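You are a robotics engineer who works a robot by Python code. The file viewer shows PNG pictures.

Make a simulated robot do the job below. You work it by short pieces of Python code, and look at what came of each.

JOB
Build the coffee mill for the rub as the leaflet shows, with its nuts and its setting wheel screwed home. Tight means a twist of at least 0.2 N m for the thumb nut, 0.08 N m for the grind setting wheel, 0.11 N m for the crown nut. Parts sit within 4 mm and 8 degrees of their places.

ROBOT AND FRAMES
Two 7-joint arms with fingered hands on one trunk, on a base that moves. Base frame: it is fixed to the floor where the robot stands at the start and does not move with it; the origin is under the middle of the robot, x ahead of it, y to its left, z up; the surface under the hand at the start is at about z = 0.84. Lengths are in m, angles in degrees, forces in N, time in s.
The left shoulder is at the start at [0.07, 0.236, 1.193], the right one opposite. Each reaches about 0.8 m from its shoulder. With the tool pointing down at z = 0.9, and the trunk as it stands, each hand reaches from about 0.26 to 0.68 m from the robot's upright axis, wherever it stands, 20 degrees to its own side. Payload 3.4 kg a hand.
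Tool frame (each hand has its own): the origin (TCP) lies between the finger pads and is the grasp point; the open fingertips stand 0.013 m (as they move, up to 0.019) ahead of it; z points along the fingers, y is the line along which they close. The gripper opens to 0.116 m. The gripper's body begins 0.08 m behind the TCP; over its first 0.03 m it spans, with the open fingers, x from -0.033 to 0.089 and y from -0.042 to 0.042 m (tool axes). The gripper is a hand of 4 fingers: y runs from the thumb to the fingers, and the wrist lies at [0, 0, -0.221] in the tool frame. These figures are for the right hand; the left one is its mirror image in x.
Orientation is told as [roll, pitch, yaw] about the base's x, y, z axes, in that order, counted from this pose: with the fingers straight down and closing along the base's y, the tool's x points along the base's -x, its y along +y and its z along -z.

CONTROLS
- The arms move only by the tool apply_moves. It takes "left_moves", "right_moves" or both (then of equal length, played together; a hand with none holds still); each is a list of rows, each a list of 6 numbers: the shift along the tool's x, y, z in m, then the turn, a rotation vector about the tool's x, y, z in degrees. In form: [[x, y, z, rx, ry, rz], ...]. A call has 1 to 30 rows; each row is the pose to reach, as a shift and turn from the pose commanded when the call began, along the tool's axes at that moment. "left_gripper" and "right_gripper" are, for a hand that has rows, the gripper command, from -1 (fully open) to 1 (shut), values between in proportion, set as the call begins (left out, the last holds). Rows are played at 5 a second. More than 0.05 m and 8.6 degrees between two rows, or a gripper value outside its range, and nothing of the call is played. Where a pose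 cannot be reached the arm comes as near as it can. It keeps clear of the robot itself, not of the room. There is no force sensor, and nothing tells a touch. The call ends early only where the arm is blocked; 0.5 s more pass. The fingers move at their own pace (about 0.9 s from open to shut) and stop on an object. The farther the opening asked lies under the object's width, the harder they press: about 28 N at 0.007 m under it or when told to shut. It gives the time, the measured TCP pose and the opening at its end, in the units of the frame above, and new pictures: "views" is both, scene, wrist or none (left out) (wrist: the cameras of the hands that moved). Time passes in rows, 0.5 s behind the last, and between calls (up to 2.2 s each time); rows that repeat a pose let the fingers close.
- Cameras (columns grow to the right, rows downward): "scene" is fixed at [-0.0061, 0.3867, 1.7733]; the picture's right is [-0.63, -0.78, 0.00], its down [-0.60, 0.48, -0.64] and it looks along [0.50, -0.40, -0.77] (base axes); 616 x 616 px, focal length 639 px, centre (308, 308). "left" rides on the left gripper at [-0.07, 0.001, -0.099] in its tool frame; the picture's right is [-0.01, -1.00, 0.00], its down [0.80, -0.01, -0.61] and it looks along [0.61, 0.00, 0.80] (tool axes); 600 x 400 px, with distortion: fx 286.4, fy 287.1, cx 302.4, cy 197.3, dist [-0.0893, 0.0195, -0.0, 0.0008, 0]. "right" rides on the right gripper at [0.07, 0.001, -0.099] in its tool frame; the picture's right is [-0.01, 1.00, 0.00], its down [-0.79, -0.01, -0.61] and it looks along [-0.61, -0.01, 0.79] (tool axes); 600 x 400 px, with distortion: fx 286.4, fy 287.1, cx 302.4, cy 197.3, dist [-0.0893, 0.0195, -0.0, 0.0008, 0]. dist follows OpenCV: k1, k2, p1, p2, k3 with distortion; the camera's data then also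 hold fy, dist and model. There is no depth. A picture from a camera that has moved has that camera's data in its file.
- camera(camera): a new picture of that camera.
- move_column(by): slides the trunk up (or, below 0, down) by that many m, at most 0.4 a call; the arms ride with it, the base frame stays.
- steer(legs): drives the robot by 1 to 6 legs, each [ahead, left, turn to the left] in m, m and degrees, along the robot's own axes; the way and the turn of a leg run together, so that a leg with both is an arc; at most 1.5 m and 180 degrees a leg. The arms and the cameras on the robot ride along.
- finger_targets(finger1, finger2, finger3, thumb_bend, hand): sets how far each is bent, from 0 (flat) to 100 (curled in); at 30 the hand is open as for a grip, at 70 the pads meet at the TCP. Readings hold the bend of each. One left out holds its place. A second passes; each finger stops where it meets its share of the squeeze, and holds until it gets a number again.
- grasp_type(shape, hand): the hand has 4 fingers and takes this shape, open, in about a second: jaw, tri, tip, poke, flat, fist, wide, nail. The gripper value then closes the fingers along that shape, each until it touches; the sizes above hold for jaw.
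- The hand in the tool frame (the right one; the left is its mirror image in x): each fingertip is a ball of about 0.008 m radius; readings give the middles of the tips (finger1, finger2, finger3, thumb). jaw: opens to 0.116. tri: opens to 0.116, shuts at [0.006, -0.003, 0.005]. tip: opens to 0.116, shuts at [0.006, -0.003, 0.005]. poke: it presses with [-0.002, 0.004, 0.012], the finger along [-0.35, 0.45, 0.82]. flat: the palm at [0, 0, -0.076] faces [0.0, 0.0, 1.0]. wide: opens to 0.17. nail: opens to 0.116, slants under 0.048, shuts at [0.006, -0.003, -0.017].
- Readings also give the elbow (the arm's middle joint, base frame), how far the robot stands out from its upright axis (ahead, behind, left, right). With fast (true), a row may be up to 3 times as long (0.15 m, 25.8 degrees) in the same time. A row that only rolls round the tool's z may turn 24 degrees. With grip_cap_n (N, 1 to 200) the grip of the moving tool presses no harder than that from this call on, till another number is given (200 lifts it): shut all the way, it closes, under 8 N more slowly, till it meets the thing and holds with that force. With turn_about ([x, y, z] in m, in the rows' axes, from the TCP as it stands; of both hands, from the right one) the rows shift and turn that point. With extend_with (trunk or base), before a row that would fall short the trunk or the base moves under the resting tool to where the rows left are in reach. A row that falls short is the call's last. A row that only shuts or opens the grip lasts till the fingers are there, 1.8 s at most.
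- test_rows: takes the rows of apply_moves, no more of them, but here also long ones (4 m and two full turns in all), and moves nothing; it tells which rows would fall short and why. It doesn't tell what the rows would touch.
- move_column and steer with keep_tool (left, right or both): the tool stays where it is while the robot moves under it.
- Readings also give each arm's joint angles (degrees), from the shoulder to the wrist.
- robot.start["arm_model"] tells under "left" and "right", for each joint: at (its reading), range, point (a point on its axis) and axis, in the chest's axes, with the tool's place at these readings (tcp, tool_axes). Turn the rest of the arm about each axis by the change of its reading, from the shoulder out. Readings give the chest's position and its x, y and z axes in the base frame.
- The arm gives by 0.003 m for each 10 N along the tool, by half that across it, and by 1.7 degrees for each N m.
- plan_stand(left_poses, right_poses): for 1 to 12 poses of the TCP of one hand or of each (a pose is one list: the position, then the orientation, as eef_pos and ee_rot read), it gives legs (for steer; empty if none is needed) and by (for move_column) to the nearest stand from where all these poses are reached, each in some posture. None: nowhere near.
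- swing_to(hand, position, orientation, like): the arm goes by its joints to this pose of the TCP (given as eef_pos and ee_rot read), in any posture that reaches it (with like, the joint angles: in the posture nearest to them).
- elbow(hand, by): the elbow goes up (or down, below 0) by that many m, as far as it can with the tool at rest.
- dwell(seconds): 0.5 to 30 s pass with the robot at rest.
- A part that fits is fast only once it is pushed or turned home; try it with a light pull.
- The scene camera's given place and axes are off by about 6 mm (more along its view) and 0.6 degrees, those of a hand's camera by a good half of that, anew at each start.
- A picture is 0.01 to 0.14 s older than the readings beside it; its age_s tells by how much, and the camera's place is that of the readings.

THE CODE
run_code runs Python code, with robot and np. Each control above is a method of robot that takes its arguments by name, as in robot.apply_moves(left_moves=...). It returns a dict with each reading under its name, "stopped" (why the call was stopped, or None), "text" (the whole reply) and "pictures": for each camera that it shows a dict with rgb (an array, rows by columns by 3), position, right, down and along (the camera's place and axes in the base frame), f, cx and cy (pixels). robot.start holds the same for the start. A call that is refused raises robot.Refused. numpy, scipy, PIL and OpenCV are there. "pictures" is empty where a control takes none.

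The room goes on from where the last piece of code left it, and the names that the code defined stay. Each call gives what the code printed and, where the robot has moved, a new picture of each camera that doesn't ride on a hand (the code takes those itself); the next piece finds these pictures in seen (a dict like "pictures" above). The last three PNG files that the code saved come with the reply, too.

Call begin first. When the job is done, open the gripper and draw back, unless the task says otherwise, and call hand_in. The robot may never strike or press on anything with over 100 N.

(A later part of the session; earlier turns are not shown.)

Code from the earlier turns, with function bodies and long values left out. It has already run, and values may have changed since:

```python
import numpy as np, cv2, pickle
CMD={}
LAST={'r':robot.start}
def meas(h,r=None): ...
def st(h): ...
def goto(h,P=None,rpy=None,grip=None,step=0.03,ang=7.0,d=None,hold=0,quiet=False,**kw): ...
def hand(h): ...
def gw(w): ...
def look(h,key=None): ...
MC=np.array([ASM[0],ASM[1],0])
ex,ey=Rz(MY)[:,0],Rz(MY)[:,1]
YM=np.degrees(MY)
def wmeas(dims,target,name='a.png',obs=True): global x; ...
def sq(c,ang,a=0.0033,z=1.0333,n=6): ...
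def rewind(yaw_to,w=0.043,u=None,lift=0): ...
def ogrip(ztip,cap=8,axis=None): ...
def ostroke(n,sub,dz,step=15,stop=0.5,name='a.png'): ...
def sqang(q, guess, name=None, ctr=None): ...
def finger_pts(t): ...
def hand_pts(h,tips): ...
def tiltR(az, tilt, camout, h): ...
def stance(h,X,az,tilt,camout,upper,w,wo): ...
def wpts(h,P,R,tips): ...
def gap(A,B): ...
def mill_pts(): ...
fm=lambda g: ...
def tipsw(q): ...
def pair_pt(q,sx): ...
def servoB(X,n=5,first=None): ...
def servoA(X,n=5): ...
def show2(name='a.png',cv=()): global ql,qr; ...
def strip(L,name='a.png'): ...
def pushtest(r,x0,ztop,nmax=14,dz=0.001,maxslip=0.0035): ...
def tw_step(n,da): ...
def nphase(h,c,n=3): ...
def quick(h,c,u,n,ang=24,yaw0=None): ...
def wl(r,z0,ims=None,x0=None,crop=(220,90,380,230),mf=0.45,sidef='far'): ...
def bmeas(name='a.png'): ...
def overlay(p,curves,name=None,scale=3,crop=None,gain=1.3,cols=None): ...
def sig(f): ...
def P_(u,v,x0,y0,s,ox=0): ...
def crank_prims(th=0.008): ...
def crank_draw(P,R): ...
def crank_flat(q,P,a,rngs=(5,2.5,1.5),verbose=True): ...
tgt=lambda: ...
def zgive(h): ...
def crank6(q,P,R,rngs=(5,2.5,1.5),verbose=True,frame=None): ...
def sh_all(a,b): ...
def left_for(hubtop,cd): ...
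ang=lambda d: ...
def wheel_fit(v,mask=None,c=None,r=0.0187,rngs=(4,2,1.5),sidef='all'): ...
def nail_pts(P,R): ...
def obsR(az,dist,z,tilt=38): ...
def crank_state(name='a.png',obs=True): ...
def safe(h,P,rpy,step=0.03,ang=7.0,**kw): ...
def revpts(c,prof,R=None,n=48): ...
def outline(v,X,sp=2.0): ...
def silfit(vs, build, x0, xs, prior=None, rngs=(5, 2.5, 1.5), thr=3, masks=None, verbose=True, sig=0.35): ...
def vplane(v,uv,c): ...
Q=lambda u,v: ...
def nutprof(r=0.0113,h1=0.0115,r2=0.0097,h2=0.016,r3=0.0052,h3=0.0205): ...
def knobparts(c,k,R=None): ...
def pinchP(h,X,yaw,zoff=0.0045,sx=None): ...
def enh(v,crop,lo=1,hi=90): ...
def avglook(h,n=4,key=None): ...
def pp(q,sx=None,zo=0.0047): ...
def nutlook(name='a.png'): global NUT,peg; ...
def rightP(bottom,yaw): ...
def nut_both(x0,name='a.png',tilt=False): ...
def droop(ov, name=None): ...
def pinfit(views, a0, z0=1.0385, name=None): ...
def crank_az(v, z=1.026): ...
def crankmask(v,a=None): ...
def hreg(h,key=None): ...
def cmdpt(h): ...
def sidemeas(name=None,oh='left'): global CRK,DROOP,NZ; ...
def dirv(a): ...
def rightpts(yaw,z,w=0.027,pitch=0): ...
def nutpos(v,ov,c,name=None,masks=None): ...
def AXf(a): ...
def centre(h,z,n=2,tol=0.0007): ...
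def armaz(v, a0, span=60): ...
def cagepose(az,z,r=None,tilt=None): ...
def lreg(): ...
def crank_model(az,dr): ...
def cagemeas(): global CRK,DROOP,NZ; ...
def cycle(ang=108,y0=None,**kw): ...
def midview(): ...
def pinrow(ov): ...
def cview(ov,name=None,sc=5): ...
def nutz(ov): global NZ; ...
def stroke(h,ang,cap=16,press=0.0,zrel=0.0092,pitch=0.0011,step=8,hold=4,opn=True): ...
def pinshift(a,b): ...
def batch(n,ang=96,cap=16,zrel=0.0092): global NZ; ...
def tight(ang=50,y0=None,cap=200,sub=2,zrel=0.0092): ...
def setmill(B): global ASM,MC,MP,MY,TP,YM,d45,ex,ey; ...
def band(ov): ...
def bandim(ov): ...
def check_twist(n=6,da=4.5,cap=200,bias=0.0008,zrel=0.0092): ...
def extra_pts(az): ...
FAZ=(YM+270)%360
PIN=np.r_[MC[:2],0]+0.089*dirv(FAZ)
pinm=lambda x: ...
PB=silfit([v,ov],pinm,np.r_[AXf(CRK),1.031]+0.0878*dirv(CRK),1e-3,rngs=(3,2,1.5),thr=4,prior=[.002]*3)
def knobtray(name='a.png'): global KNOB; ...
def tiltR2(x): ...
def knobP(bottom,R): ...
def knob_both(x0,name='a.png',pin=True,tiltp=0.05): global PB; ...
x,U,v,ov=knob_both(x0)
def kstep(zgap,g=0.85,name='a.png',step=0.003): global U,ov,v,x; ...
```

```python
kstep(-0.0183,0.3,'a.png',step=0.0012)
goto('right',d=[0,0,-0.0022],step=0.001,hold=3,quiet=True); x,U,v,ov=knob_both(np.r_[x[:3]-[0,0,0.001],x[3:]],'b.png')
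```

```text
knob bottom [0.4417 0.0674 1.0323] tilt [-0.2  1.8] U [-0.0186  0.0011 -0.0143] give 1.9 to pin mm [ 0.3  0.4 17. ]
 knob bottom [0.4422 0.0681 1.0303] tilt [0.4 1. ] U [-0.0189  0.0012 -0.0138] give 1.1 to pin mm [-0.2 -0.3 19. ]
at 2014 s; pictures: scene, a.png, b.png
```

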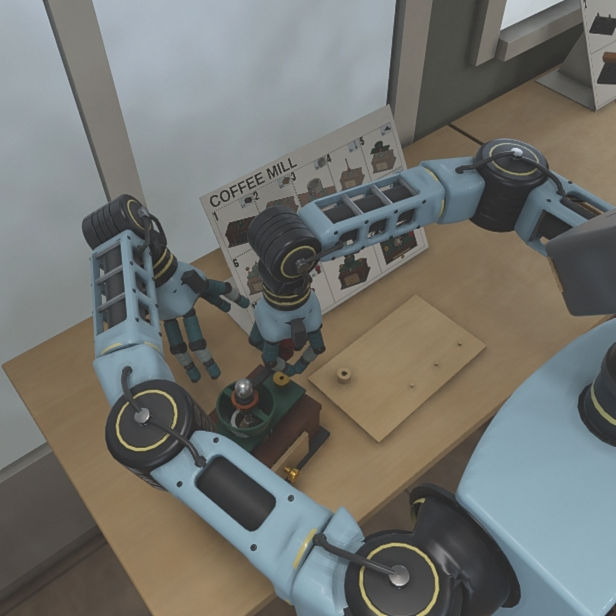

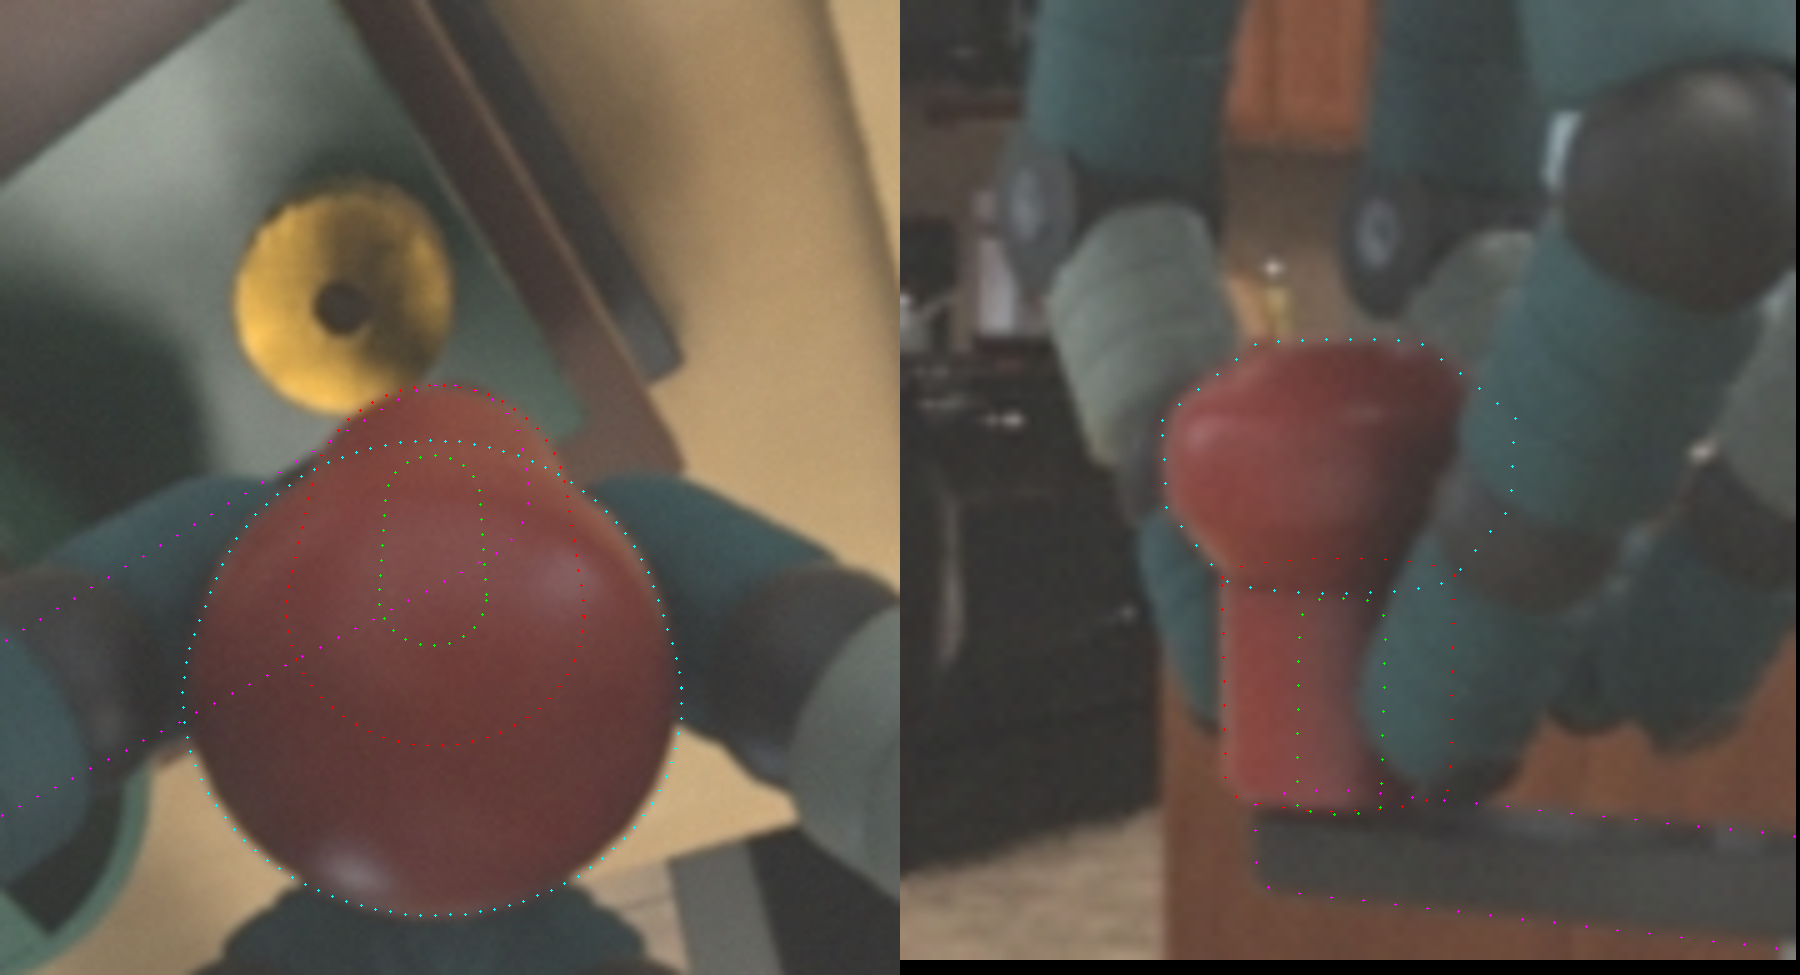

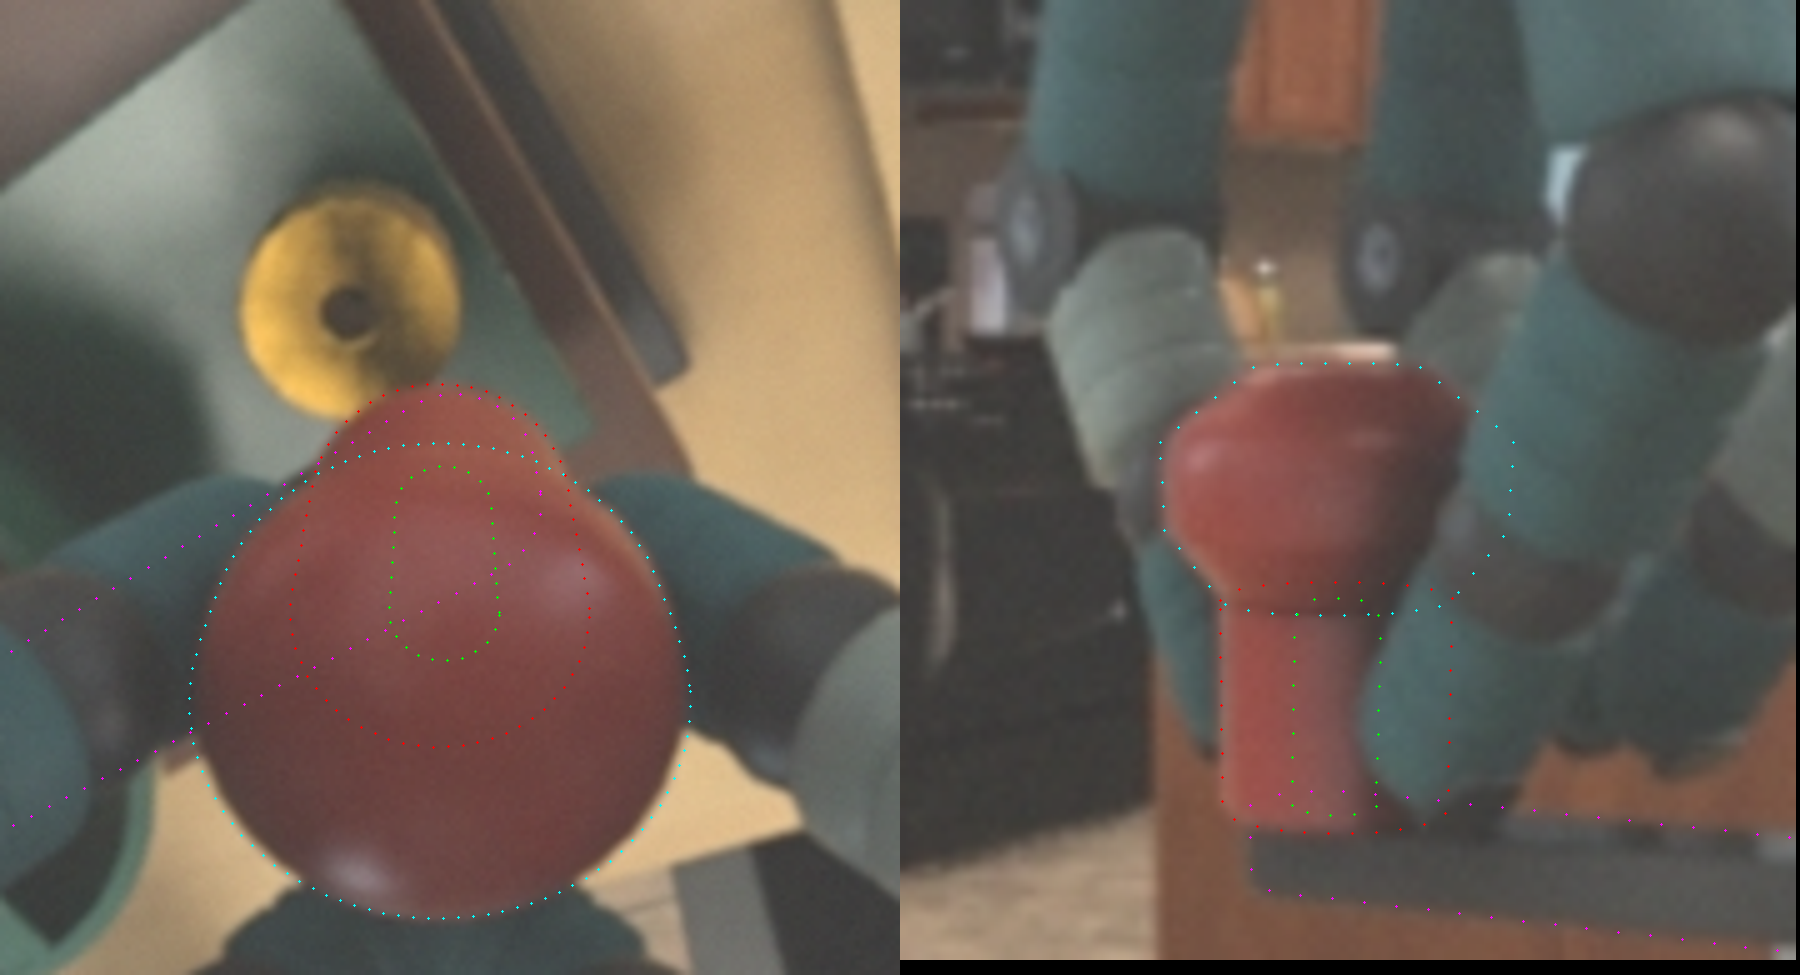

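```python
goto('right',d=[0,0,-0.0025],step=0.001,hold=3,quiet=True); x,U,v,ov=knob_both(np.r_[x[:3]-[0,0,0.0005],x[3:]],'a.png')
goto('right',d=[0,0,0.0062],step=0.0012,hold=3,quiet=True); x,U,v,ov=knob_both(np.r_[x[:3]+[0,0,0.0025],x[3:]],'b.png')
```

```text
knob bottom [0.4414 0.068  1.0292] tilt [2.8 0.5] U [-0.0188  0.0013 -0.0132] give 3.0 to pin mm [ 0.5 -0.2 20.1]
 knob bottom [0.4418 0.0678 1.0327] tilt [0.6 0.4] U [-0.0187  0.0014 -0.0142] give 1.2 to pin mm [ 0.1  0.  16.6]
at 2017 s; pictures: scene, a.png, b.png
```

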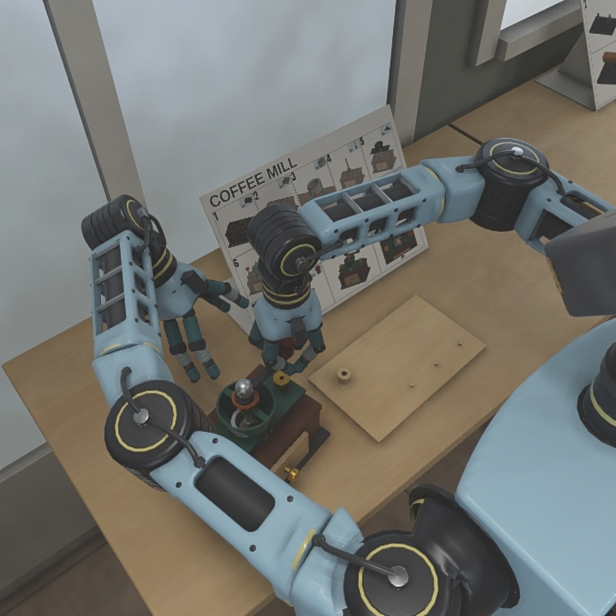

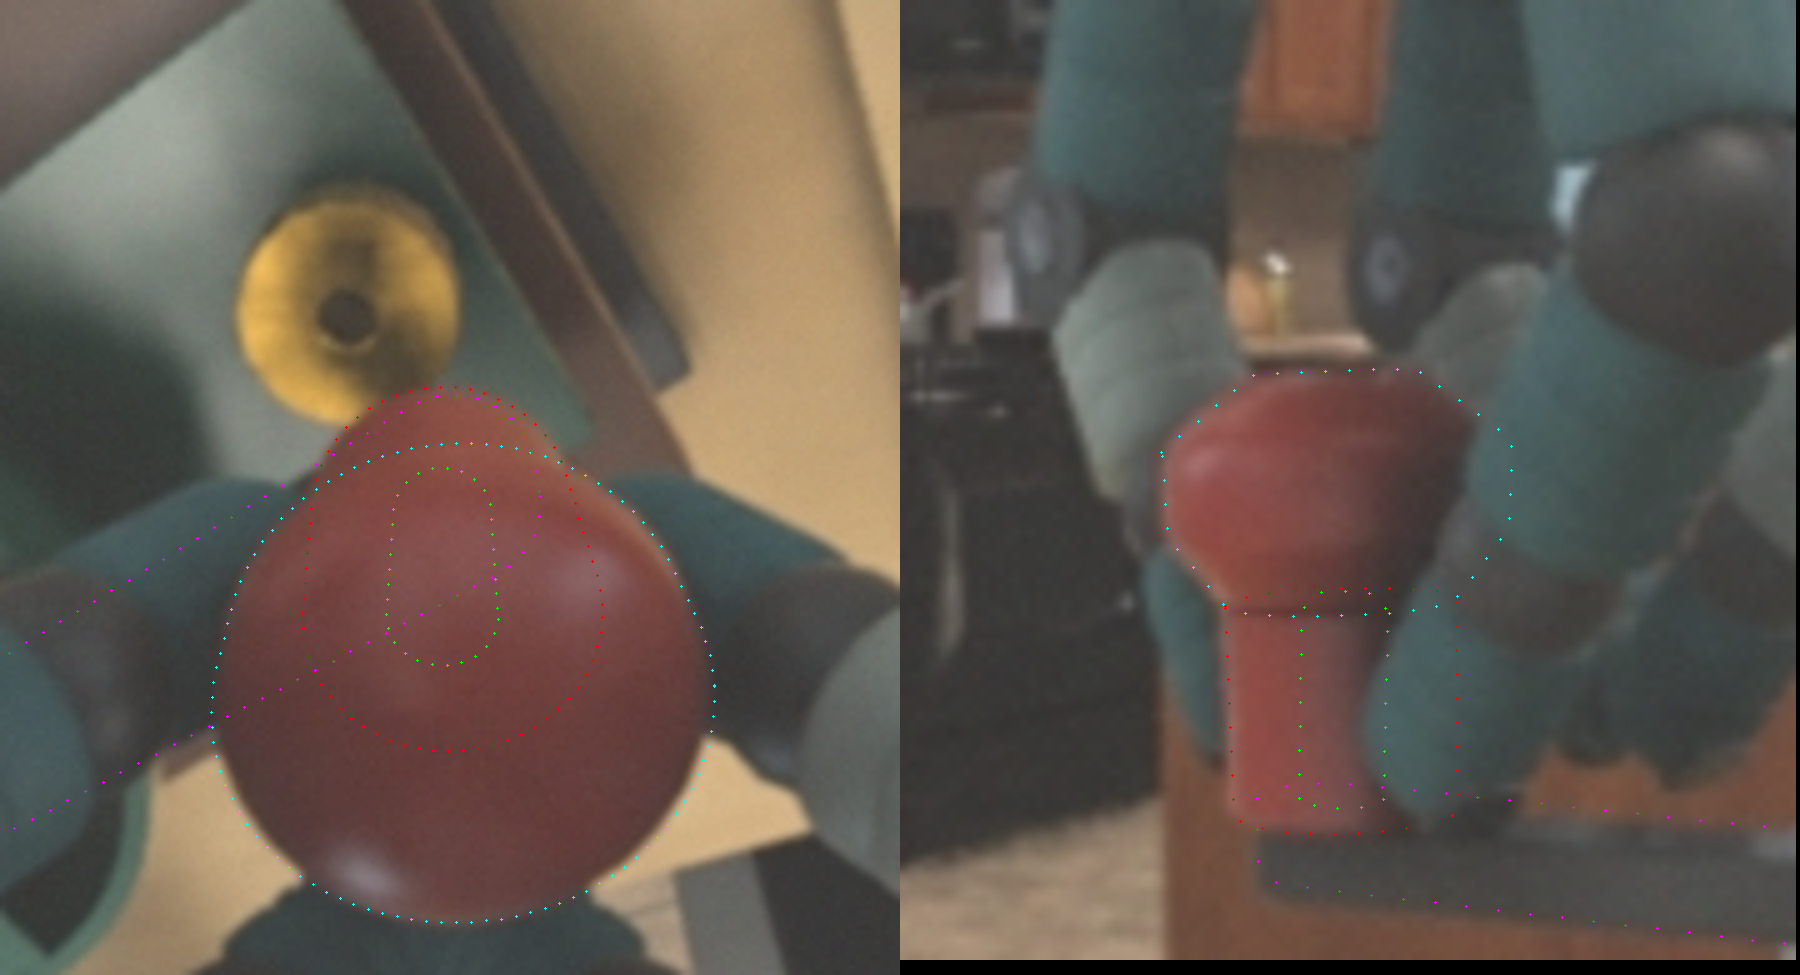

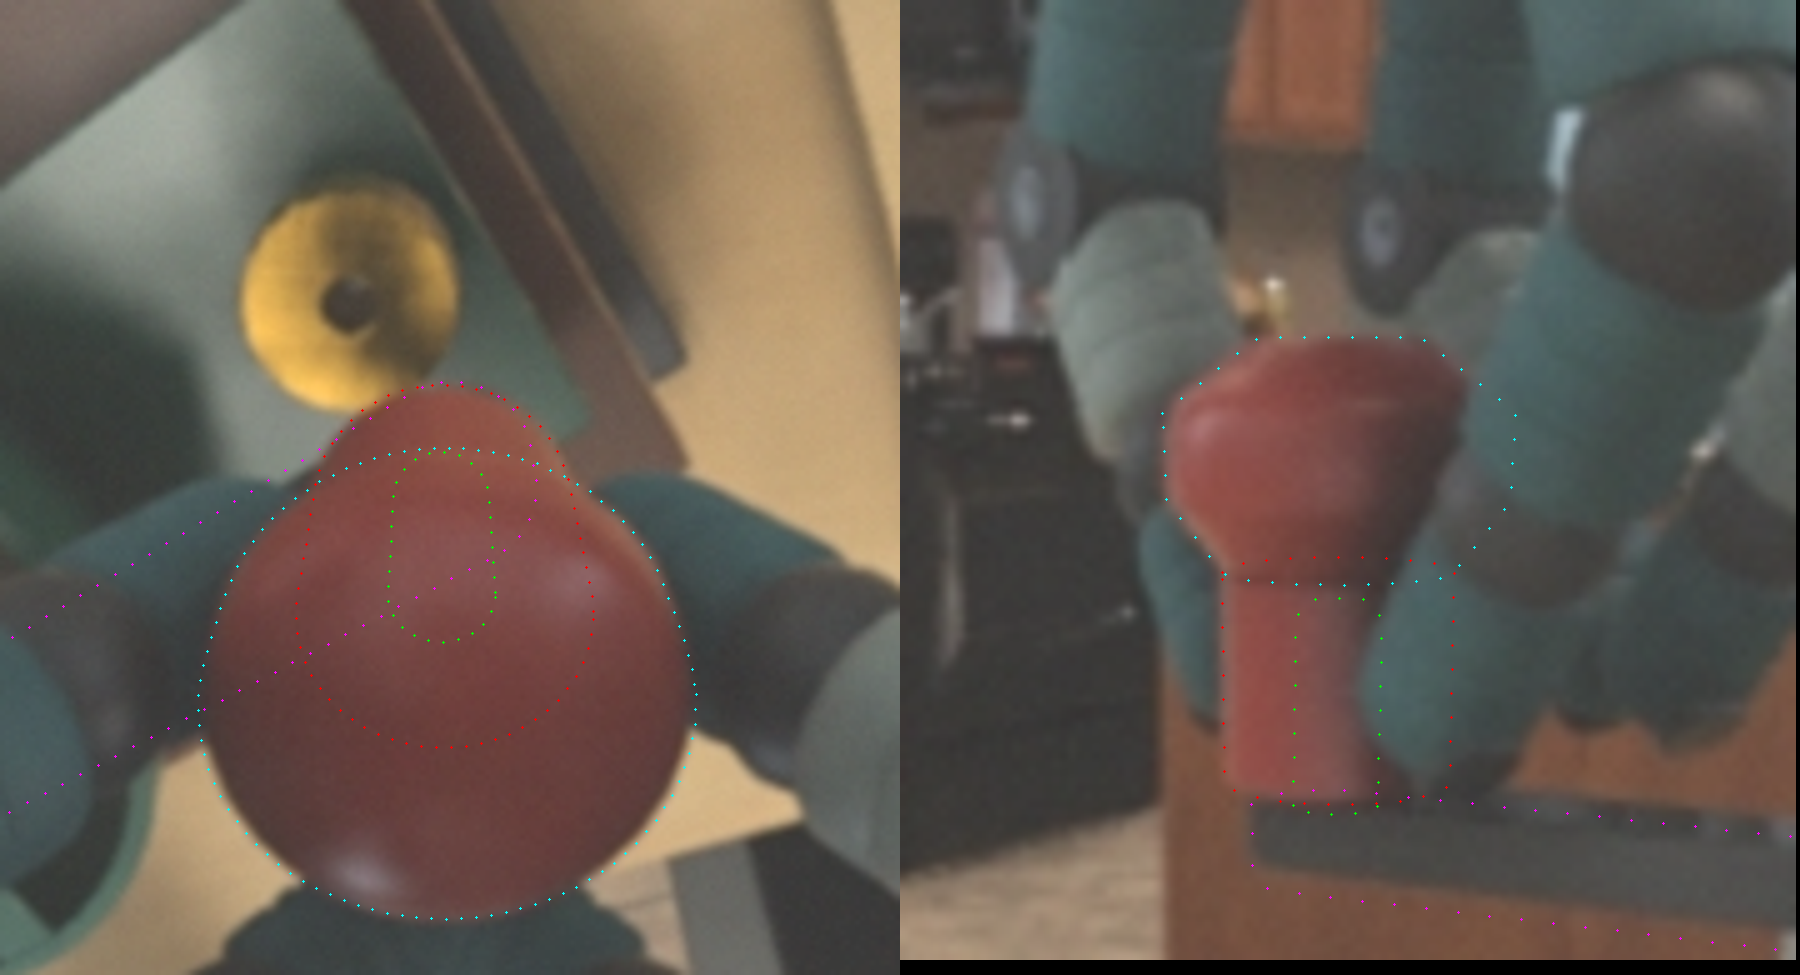

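```python
goto('right',d=[0,0,0.0018],step=0.001,hold=3,quiet=True); x,U,v,ov=knob_both(np.r_[x[:3]+[0,0,0.001],x[3:]],'a.png')
print((ov['T'][0]-meas('left')[0])*1000)
goto('right',d=[0,0,1.0305-x[2]+min(0,zgive('right')/1000-0.0008)],step=0.001,hold=3,quiet=True); x,U,v,ov=knob_both(np.r_[x[:2],1.0305,x[3:]],'b.png')
```

```text
knob bottom [0.4417 0.0679 1.0337] tilt [ 0.1 -0.1] U [-0.0188  0.0014 -0.0142] give -0.2 to pin mm [ 0.2 -0.1 15.6]
[-0.395  -1.1995 -0.0731]
 knob bottom [0.4416 0.0682 1.0307] tilt [1.5 1.1] U [-0.0186  0.0009 -0.0145] give 1.8 to pin mm [ 0.3 -0.4 18.6]
at 2020 s; pictures: scene, a.png, b.png
```

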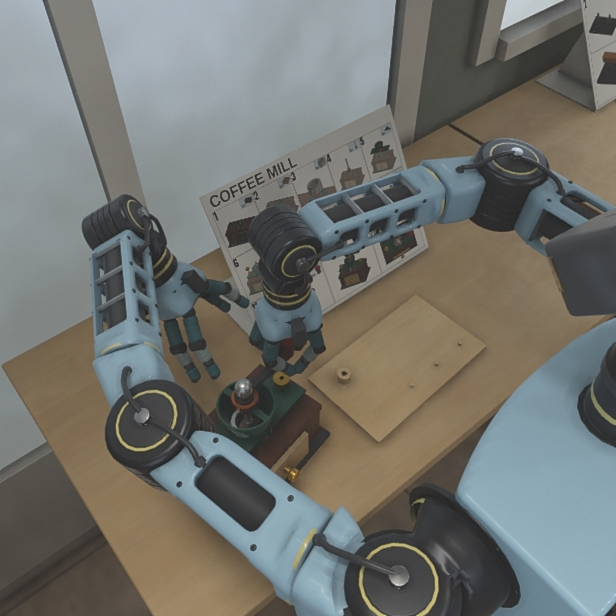

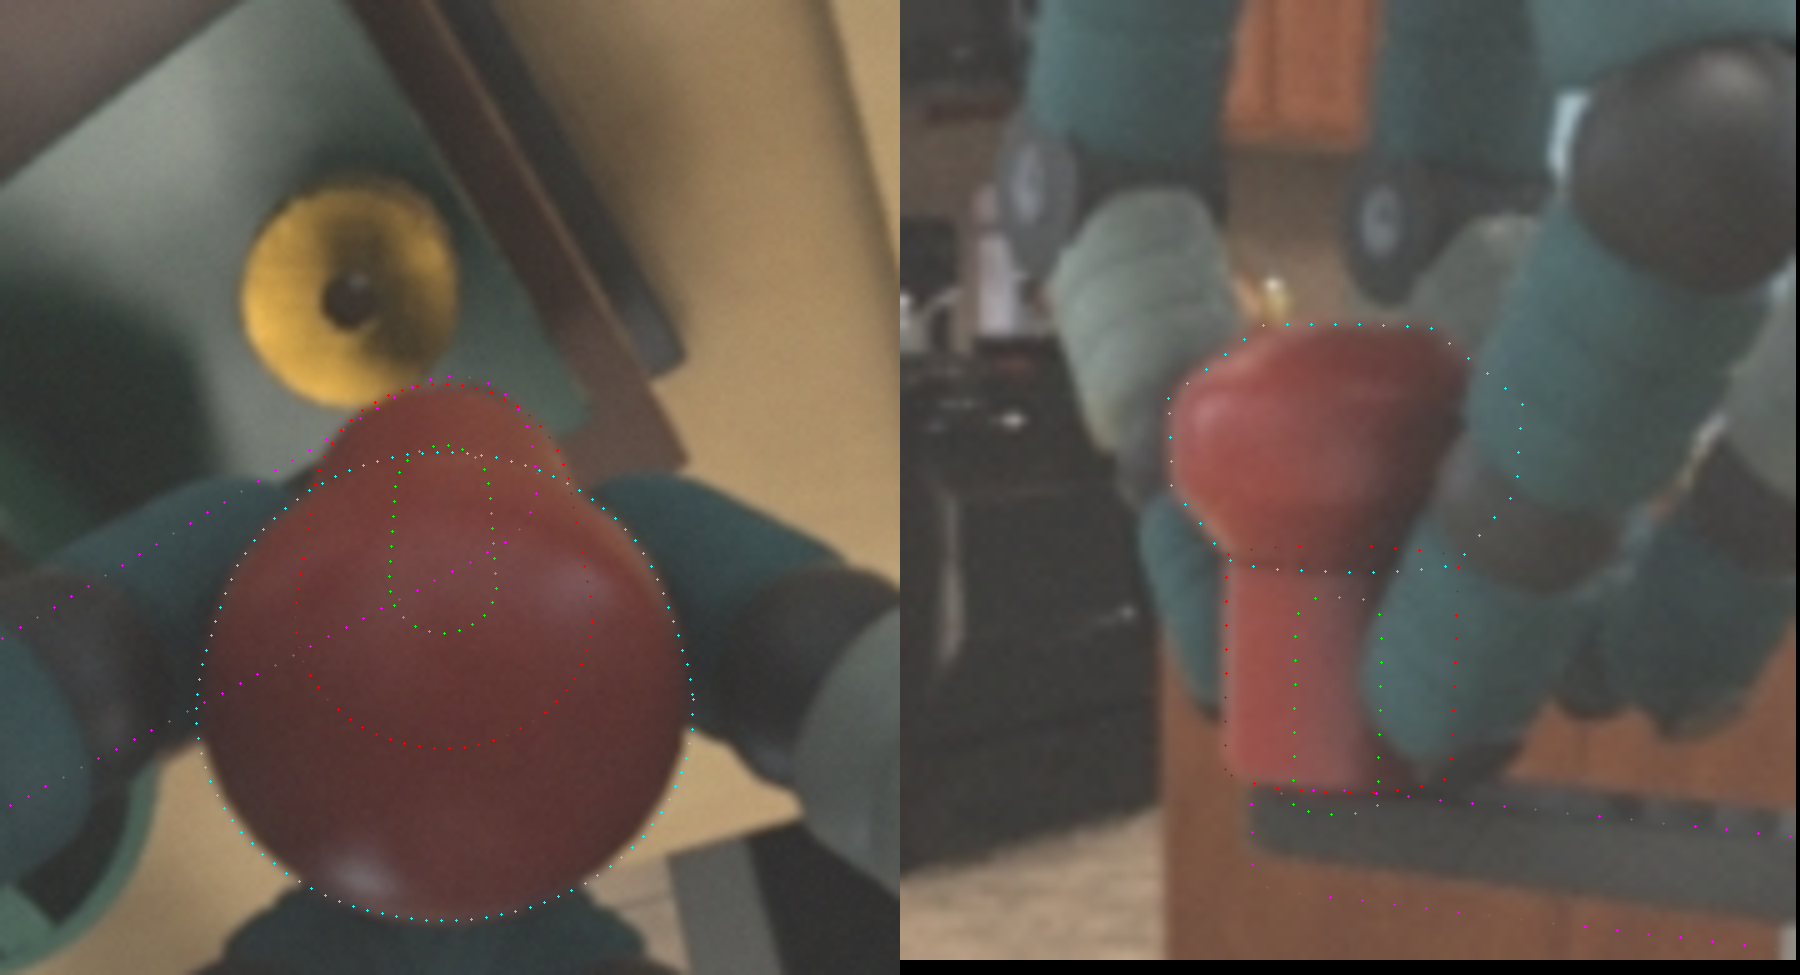

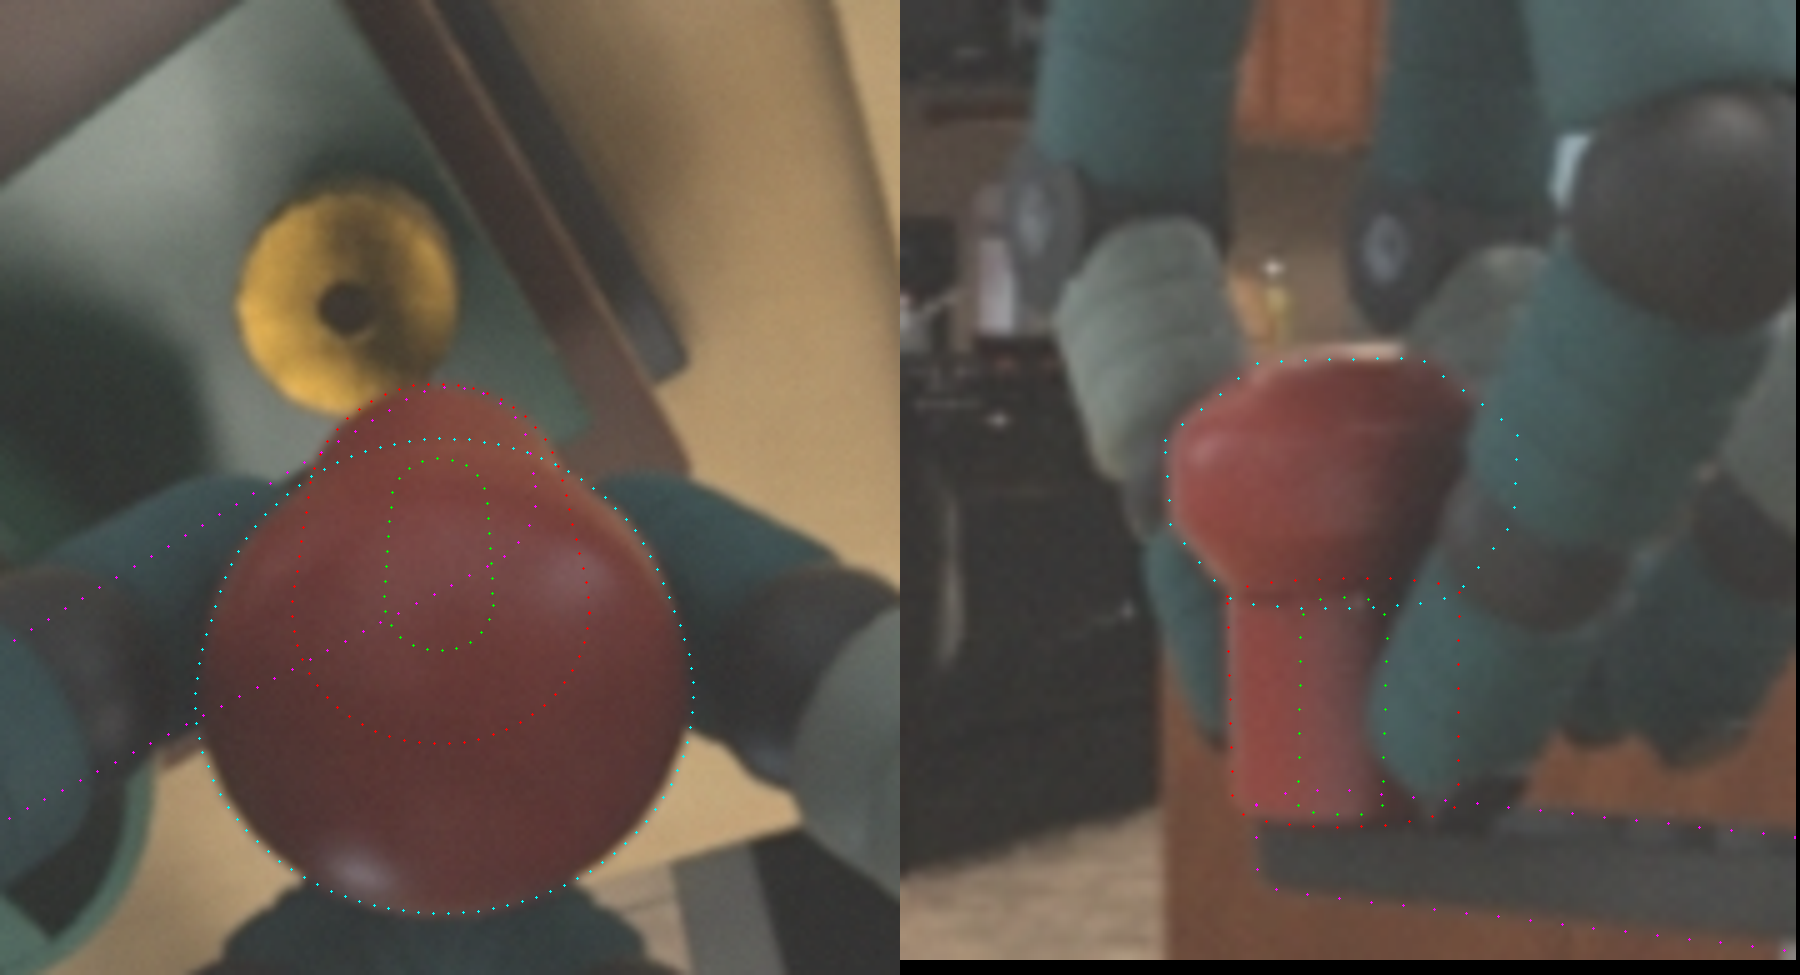

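```python
import inspect
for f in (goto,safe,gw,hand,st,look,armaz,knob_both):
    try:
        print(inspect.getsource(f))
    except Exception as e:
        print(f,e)
print(MC,YM,ex,ey,FAZ,PIN,PB,LAST.keys())
print(st('right')); print(st('left'))
```

```text
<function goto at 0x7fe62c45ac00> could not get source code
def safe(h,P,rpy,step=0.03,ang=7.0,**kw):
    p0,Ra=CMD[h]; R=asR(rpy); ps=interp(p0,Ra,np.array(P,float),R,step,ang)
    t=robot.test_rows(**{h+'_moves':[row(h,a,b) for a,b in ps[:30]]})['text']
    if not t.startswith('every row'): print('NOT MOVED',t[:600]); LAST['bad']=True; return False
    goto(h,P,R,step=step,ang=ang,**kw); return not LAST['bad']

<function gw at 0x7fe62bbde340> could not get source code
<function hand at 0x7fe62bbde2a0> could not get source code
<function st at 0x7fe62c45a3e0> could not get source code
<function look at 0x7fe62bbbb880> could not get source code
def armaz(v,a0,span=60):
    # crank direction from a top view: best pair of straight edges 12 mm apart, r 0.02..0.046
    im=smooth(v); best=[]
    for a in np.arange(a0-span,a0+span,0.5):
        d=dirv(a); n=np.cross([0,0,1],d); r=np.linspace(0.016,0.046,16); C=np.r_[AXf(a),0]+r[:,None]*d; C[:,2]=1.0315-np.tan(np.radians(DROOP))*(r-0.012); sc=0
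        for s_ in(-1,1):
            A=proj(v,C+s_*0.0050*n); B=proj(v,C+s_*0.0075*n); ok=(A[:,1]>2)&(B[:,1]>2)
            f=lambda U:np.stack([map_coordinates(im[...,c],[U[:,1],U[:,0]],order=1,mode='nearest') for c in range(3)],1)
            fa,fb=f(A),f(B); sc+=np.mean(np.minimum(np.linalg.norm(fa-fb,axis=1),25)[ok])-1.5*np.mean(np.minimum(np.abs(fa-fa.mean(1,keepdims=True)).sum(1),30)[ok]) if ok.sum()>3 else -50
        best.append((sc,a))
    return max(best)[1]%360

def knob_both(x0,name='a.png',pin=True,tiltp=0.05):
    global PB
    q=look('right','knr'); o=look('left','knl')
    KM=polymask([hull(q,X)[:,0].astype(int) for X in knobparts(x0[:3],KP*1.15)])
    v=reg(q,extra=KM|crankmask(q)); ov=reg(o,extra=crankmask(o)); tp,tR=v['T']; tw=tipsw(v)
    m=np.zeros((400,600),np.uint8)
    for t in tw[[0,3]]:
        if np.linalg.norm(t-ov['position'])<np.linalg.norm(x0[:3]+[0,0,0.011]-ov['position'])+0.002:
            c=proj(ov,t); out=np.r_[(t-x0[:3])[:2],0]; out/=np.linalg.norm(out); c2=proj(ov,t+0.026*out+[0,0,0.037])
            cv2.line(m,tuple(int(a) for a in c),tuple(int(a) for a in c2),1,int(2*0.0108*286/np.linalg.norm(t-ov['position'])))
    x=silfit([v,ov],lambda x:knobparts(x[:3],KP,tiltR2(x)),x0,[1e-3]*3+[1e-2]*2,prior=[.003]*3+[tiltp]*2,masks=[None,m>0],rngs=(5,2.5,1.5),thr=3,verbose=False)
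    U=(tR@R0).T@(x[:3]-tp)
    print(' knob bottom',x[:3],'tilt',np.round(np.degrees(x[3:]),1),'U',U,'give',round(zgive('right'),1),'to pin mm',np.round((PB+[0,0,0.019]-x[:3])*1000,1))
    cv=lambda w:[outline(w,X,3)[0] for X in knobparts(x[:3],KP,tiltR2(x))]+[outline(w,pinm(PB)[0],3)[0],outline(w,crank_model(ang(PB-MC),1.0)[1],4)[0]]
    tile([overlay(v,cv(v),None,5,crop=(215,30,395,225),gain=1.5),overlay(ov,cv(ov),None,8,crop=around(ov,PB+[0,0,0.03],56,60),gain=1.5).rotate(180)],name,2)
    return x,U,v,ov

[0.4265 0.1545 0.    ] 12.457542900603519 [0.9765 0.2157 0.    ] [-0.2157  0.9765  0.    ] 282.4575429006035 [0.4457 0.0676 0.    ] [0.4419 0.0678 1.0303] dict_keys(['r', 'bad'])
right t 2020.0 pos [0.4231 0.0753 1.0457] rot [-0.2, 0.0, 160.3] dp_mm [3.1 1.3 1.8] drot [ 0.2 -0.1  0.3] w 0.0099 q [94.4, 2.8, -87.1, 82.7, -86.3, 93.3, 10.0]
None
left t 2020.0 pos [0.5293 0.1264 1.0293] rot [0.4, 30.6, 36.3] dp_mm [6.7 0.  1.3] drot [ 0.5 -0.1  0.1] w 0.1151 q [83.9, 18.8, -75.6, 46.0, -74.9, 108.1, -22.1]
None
at 2020 s; pictures: none, as the robot has not moved
```

```python
print(CMD['right'][0], x)
x,U,v,ov=knob_both(x,'a.png')
print('az',ang(x[:3]-MC)%360,'r',np.linalg.norm((x[:3]-MC)[:2]))
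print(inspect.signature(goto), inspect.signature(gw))
```

```text
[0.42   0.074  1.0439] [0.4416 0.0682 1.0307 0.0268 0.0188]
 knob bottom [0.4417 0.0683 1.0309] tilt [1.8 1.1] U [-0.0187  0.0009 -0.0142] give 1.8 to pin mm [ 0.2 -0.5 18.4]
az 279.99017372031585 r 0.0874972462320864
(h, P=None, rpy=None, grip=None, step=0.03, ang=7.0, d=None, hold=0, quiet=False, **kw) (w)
at 2020 s; pictures: a.png
```

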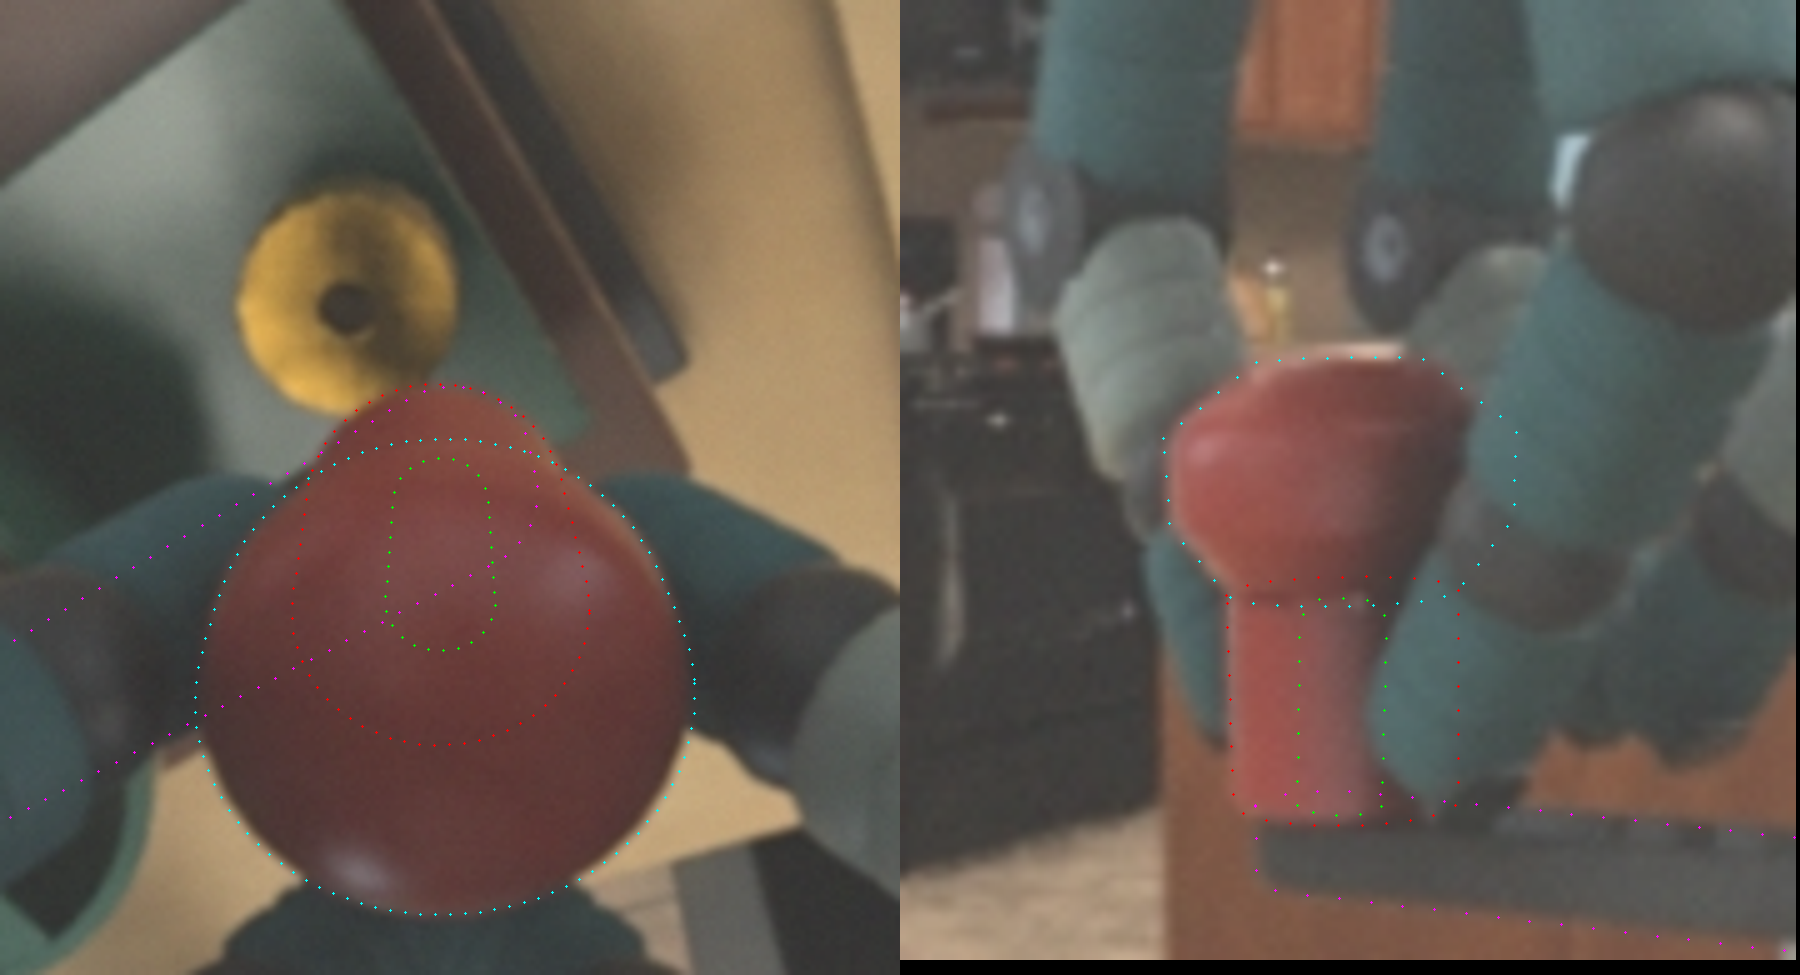

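```python
a0=ang(x[:3]-MC)%360; r=np.linalg.norm((x[:3]-MC)[:2])
dv=r*(dirv(FAZ)-dirv(a0)); print(dv)
P0=CMD['right'][0].copy(); Rr=CMD['right'][1]
goto('right',P0+dv,Rr,step=0.001,hold=2)
PB=PB+dv
x[:3]+=dv
x,U,v,ov=knob_both(x,'a.png')
print('az',ang(x[:3]-MC)%360,'r',np.linalg.norm((x[:3]-MC)[:2]))
```

```text
[0.0037 0.0007 0.    ]
right t 2021.3 pos [0.4252 0.0751 1.0454] rot [-0.3, 0.0, 160.3] dp_mm [1.5 0.4 1.5] drot [ 0.3 -0.1  0.3] w 0.0099 q [94.4, 2.5, -87.2, 81.9, -86.3, 93.3, 9.3]
 knob bottom [0.4441 0.0688 1.0306] tilt [1.7 1.5] U [-0.0184  0.0009 -0.0144] give 1.5 to pin mm [ 1.5 -0.2 18.7]
az 281.58854504461135 r 0.08749116682794356
at 2021 s; pictures: scene, a.png
```

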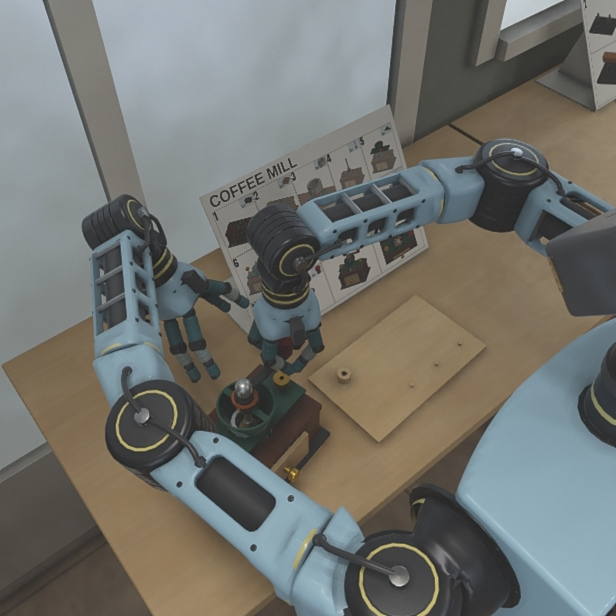

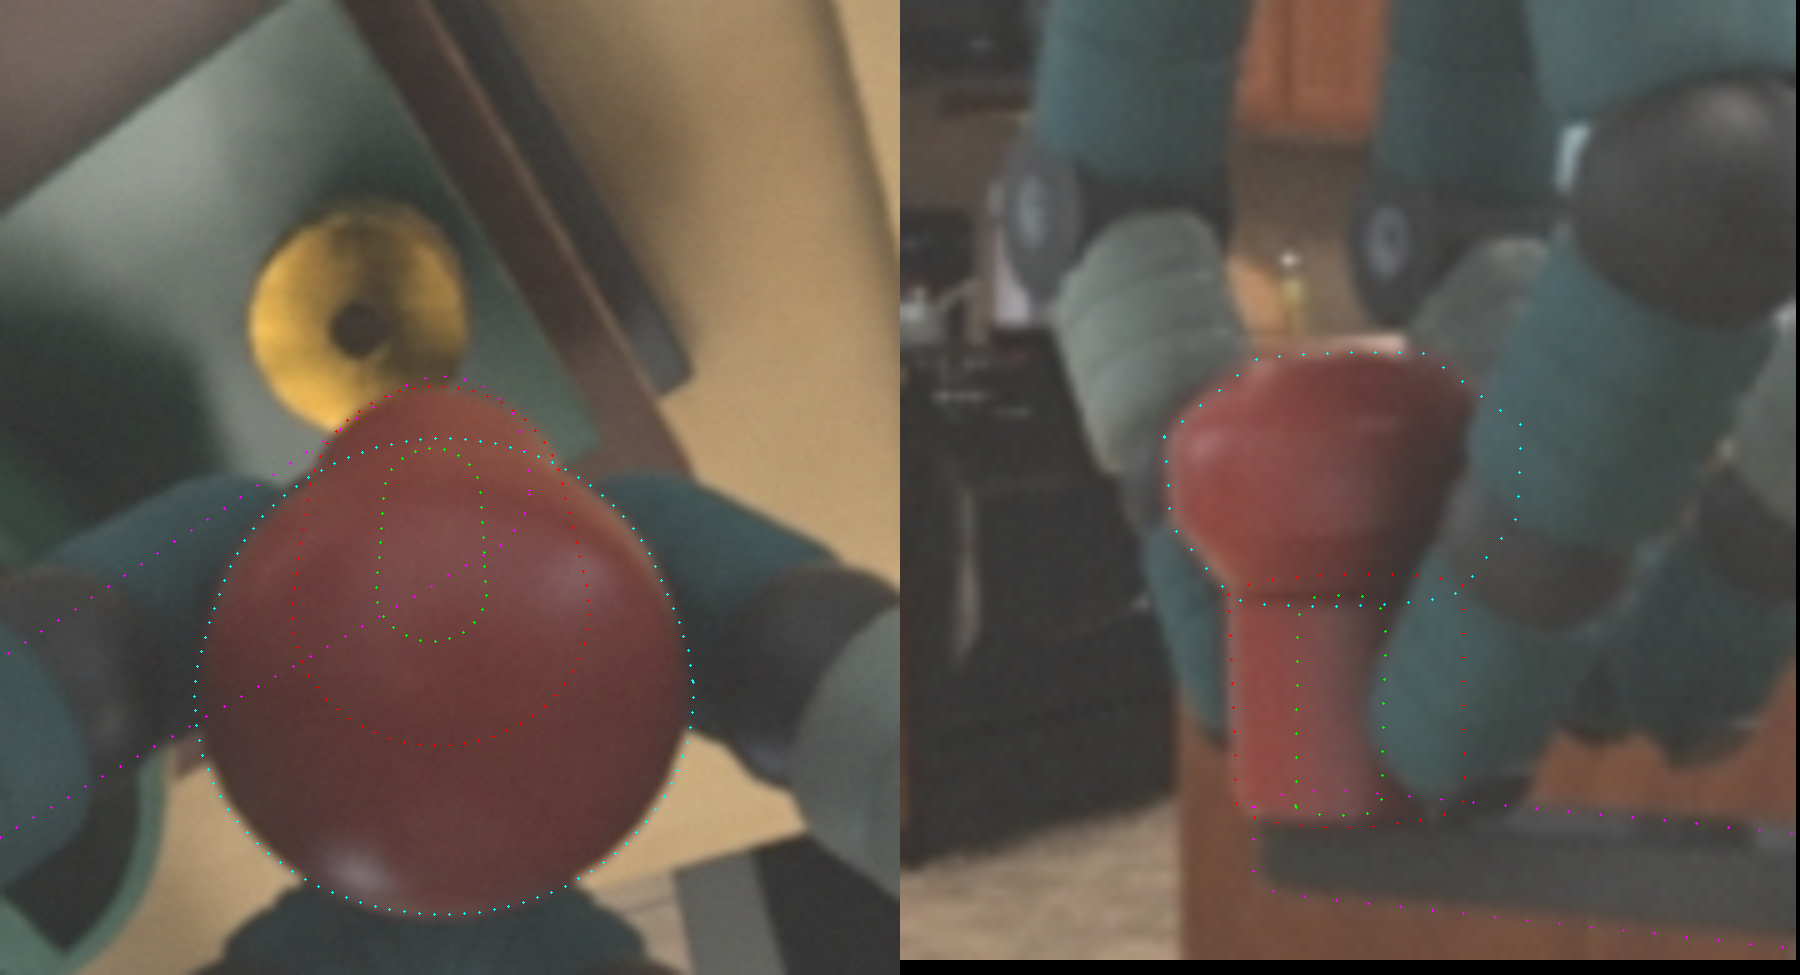

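```python
goto('right',CMD['right'][0]+0.001*ex,CMD['right'][1],step=0.001,hold=1)
goto('right',CMD['right'][0],CMD['right'][1],grip=gw(0.022),hold=3)
goto('right',CMD['right'][0],CMD['right'][1],grip=gw(0.056),hold=3)
x[:3]+=0.001*ex
x,U,v,ov=knob_both(x,'a.png')
print('az',ang(x[:3]-MC)%360,'r',np.linalg.norm((x[:3]-MC)[:2]))
print(tipsw(v))
```

```text
right t 2021.8 pos [0.4259 0.0743 1.0451] rot [-0.3, 0.0, 160.3] dp_mm [ 1.2 -0.7  1.2] drot [ 0.3 -0.1  0.3] w 0.0099 q [94.4, 2.5, -87.2, 81.6, -86.3, 93.3, 9.2]
right t 2023.4 pos [0.4262 0.0743 1.0449] rot [-0.1, 0.0, 160.2] dp_mm [ 1.5 -0.7  1. ] drot [ 0.1 -0.   0.2] w 0.0234 q [94.4, 2.4, -87.2, 81.5, -86.3, 93.4, 9.2]
right t 2024.8 pos [0.4262 0.0744 1.0449] rot [-0.1, 0.0, 160.2] dp_mm [ 1.5 -0.6  1. ] drot [ 0.1 -0.   0.2] w 0.0555 q [94.4, 2.4, -87.2, 81.5, -86.3, 93.4, 9.2]
 knob bottom [0.4446 0.0686 1.0301] tilt [1.7 1. ] U [-0.018   0.0014 -0.0146] give 1.0 to pin mm [ 1.1 -0.1 19.2]
az 281.87313748333526 r 0.08776894451981053
[[0.4343 0.0365 1.0409]
 [0.3979 0.0482 1.04  ]
 [0.4223 0.116  1.0405]
 [0.4583 0.1024 1.0409]]
at 2025 s; pictures: scene, a.png
```

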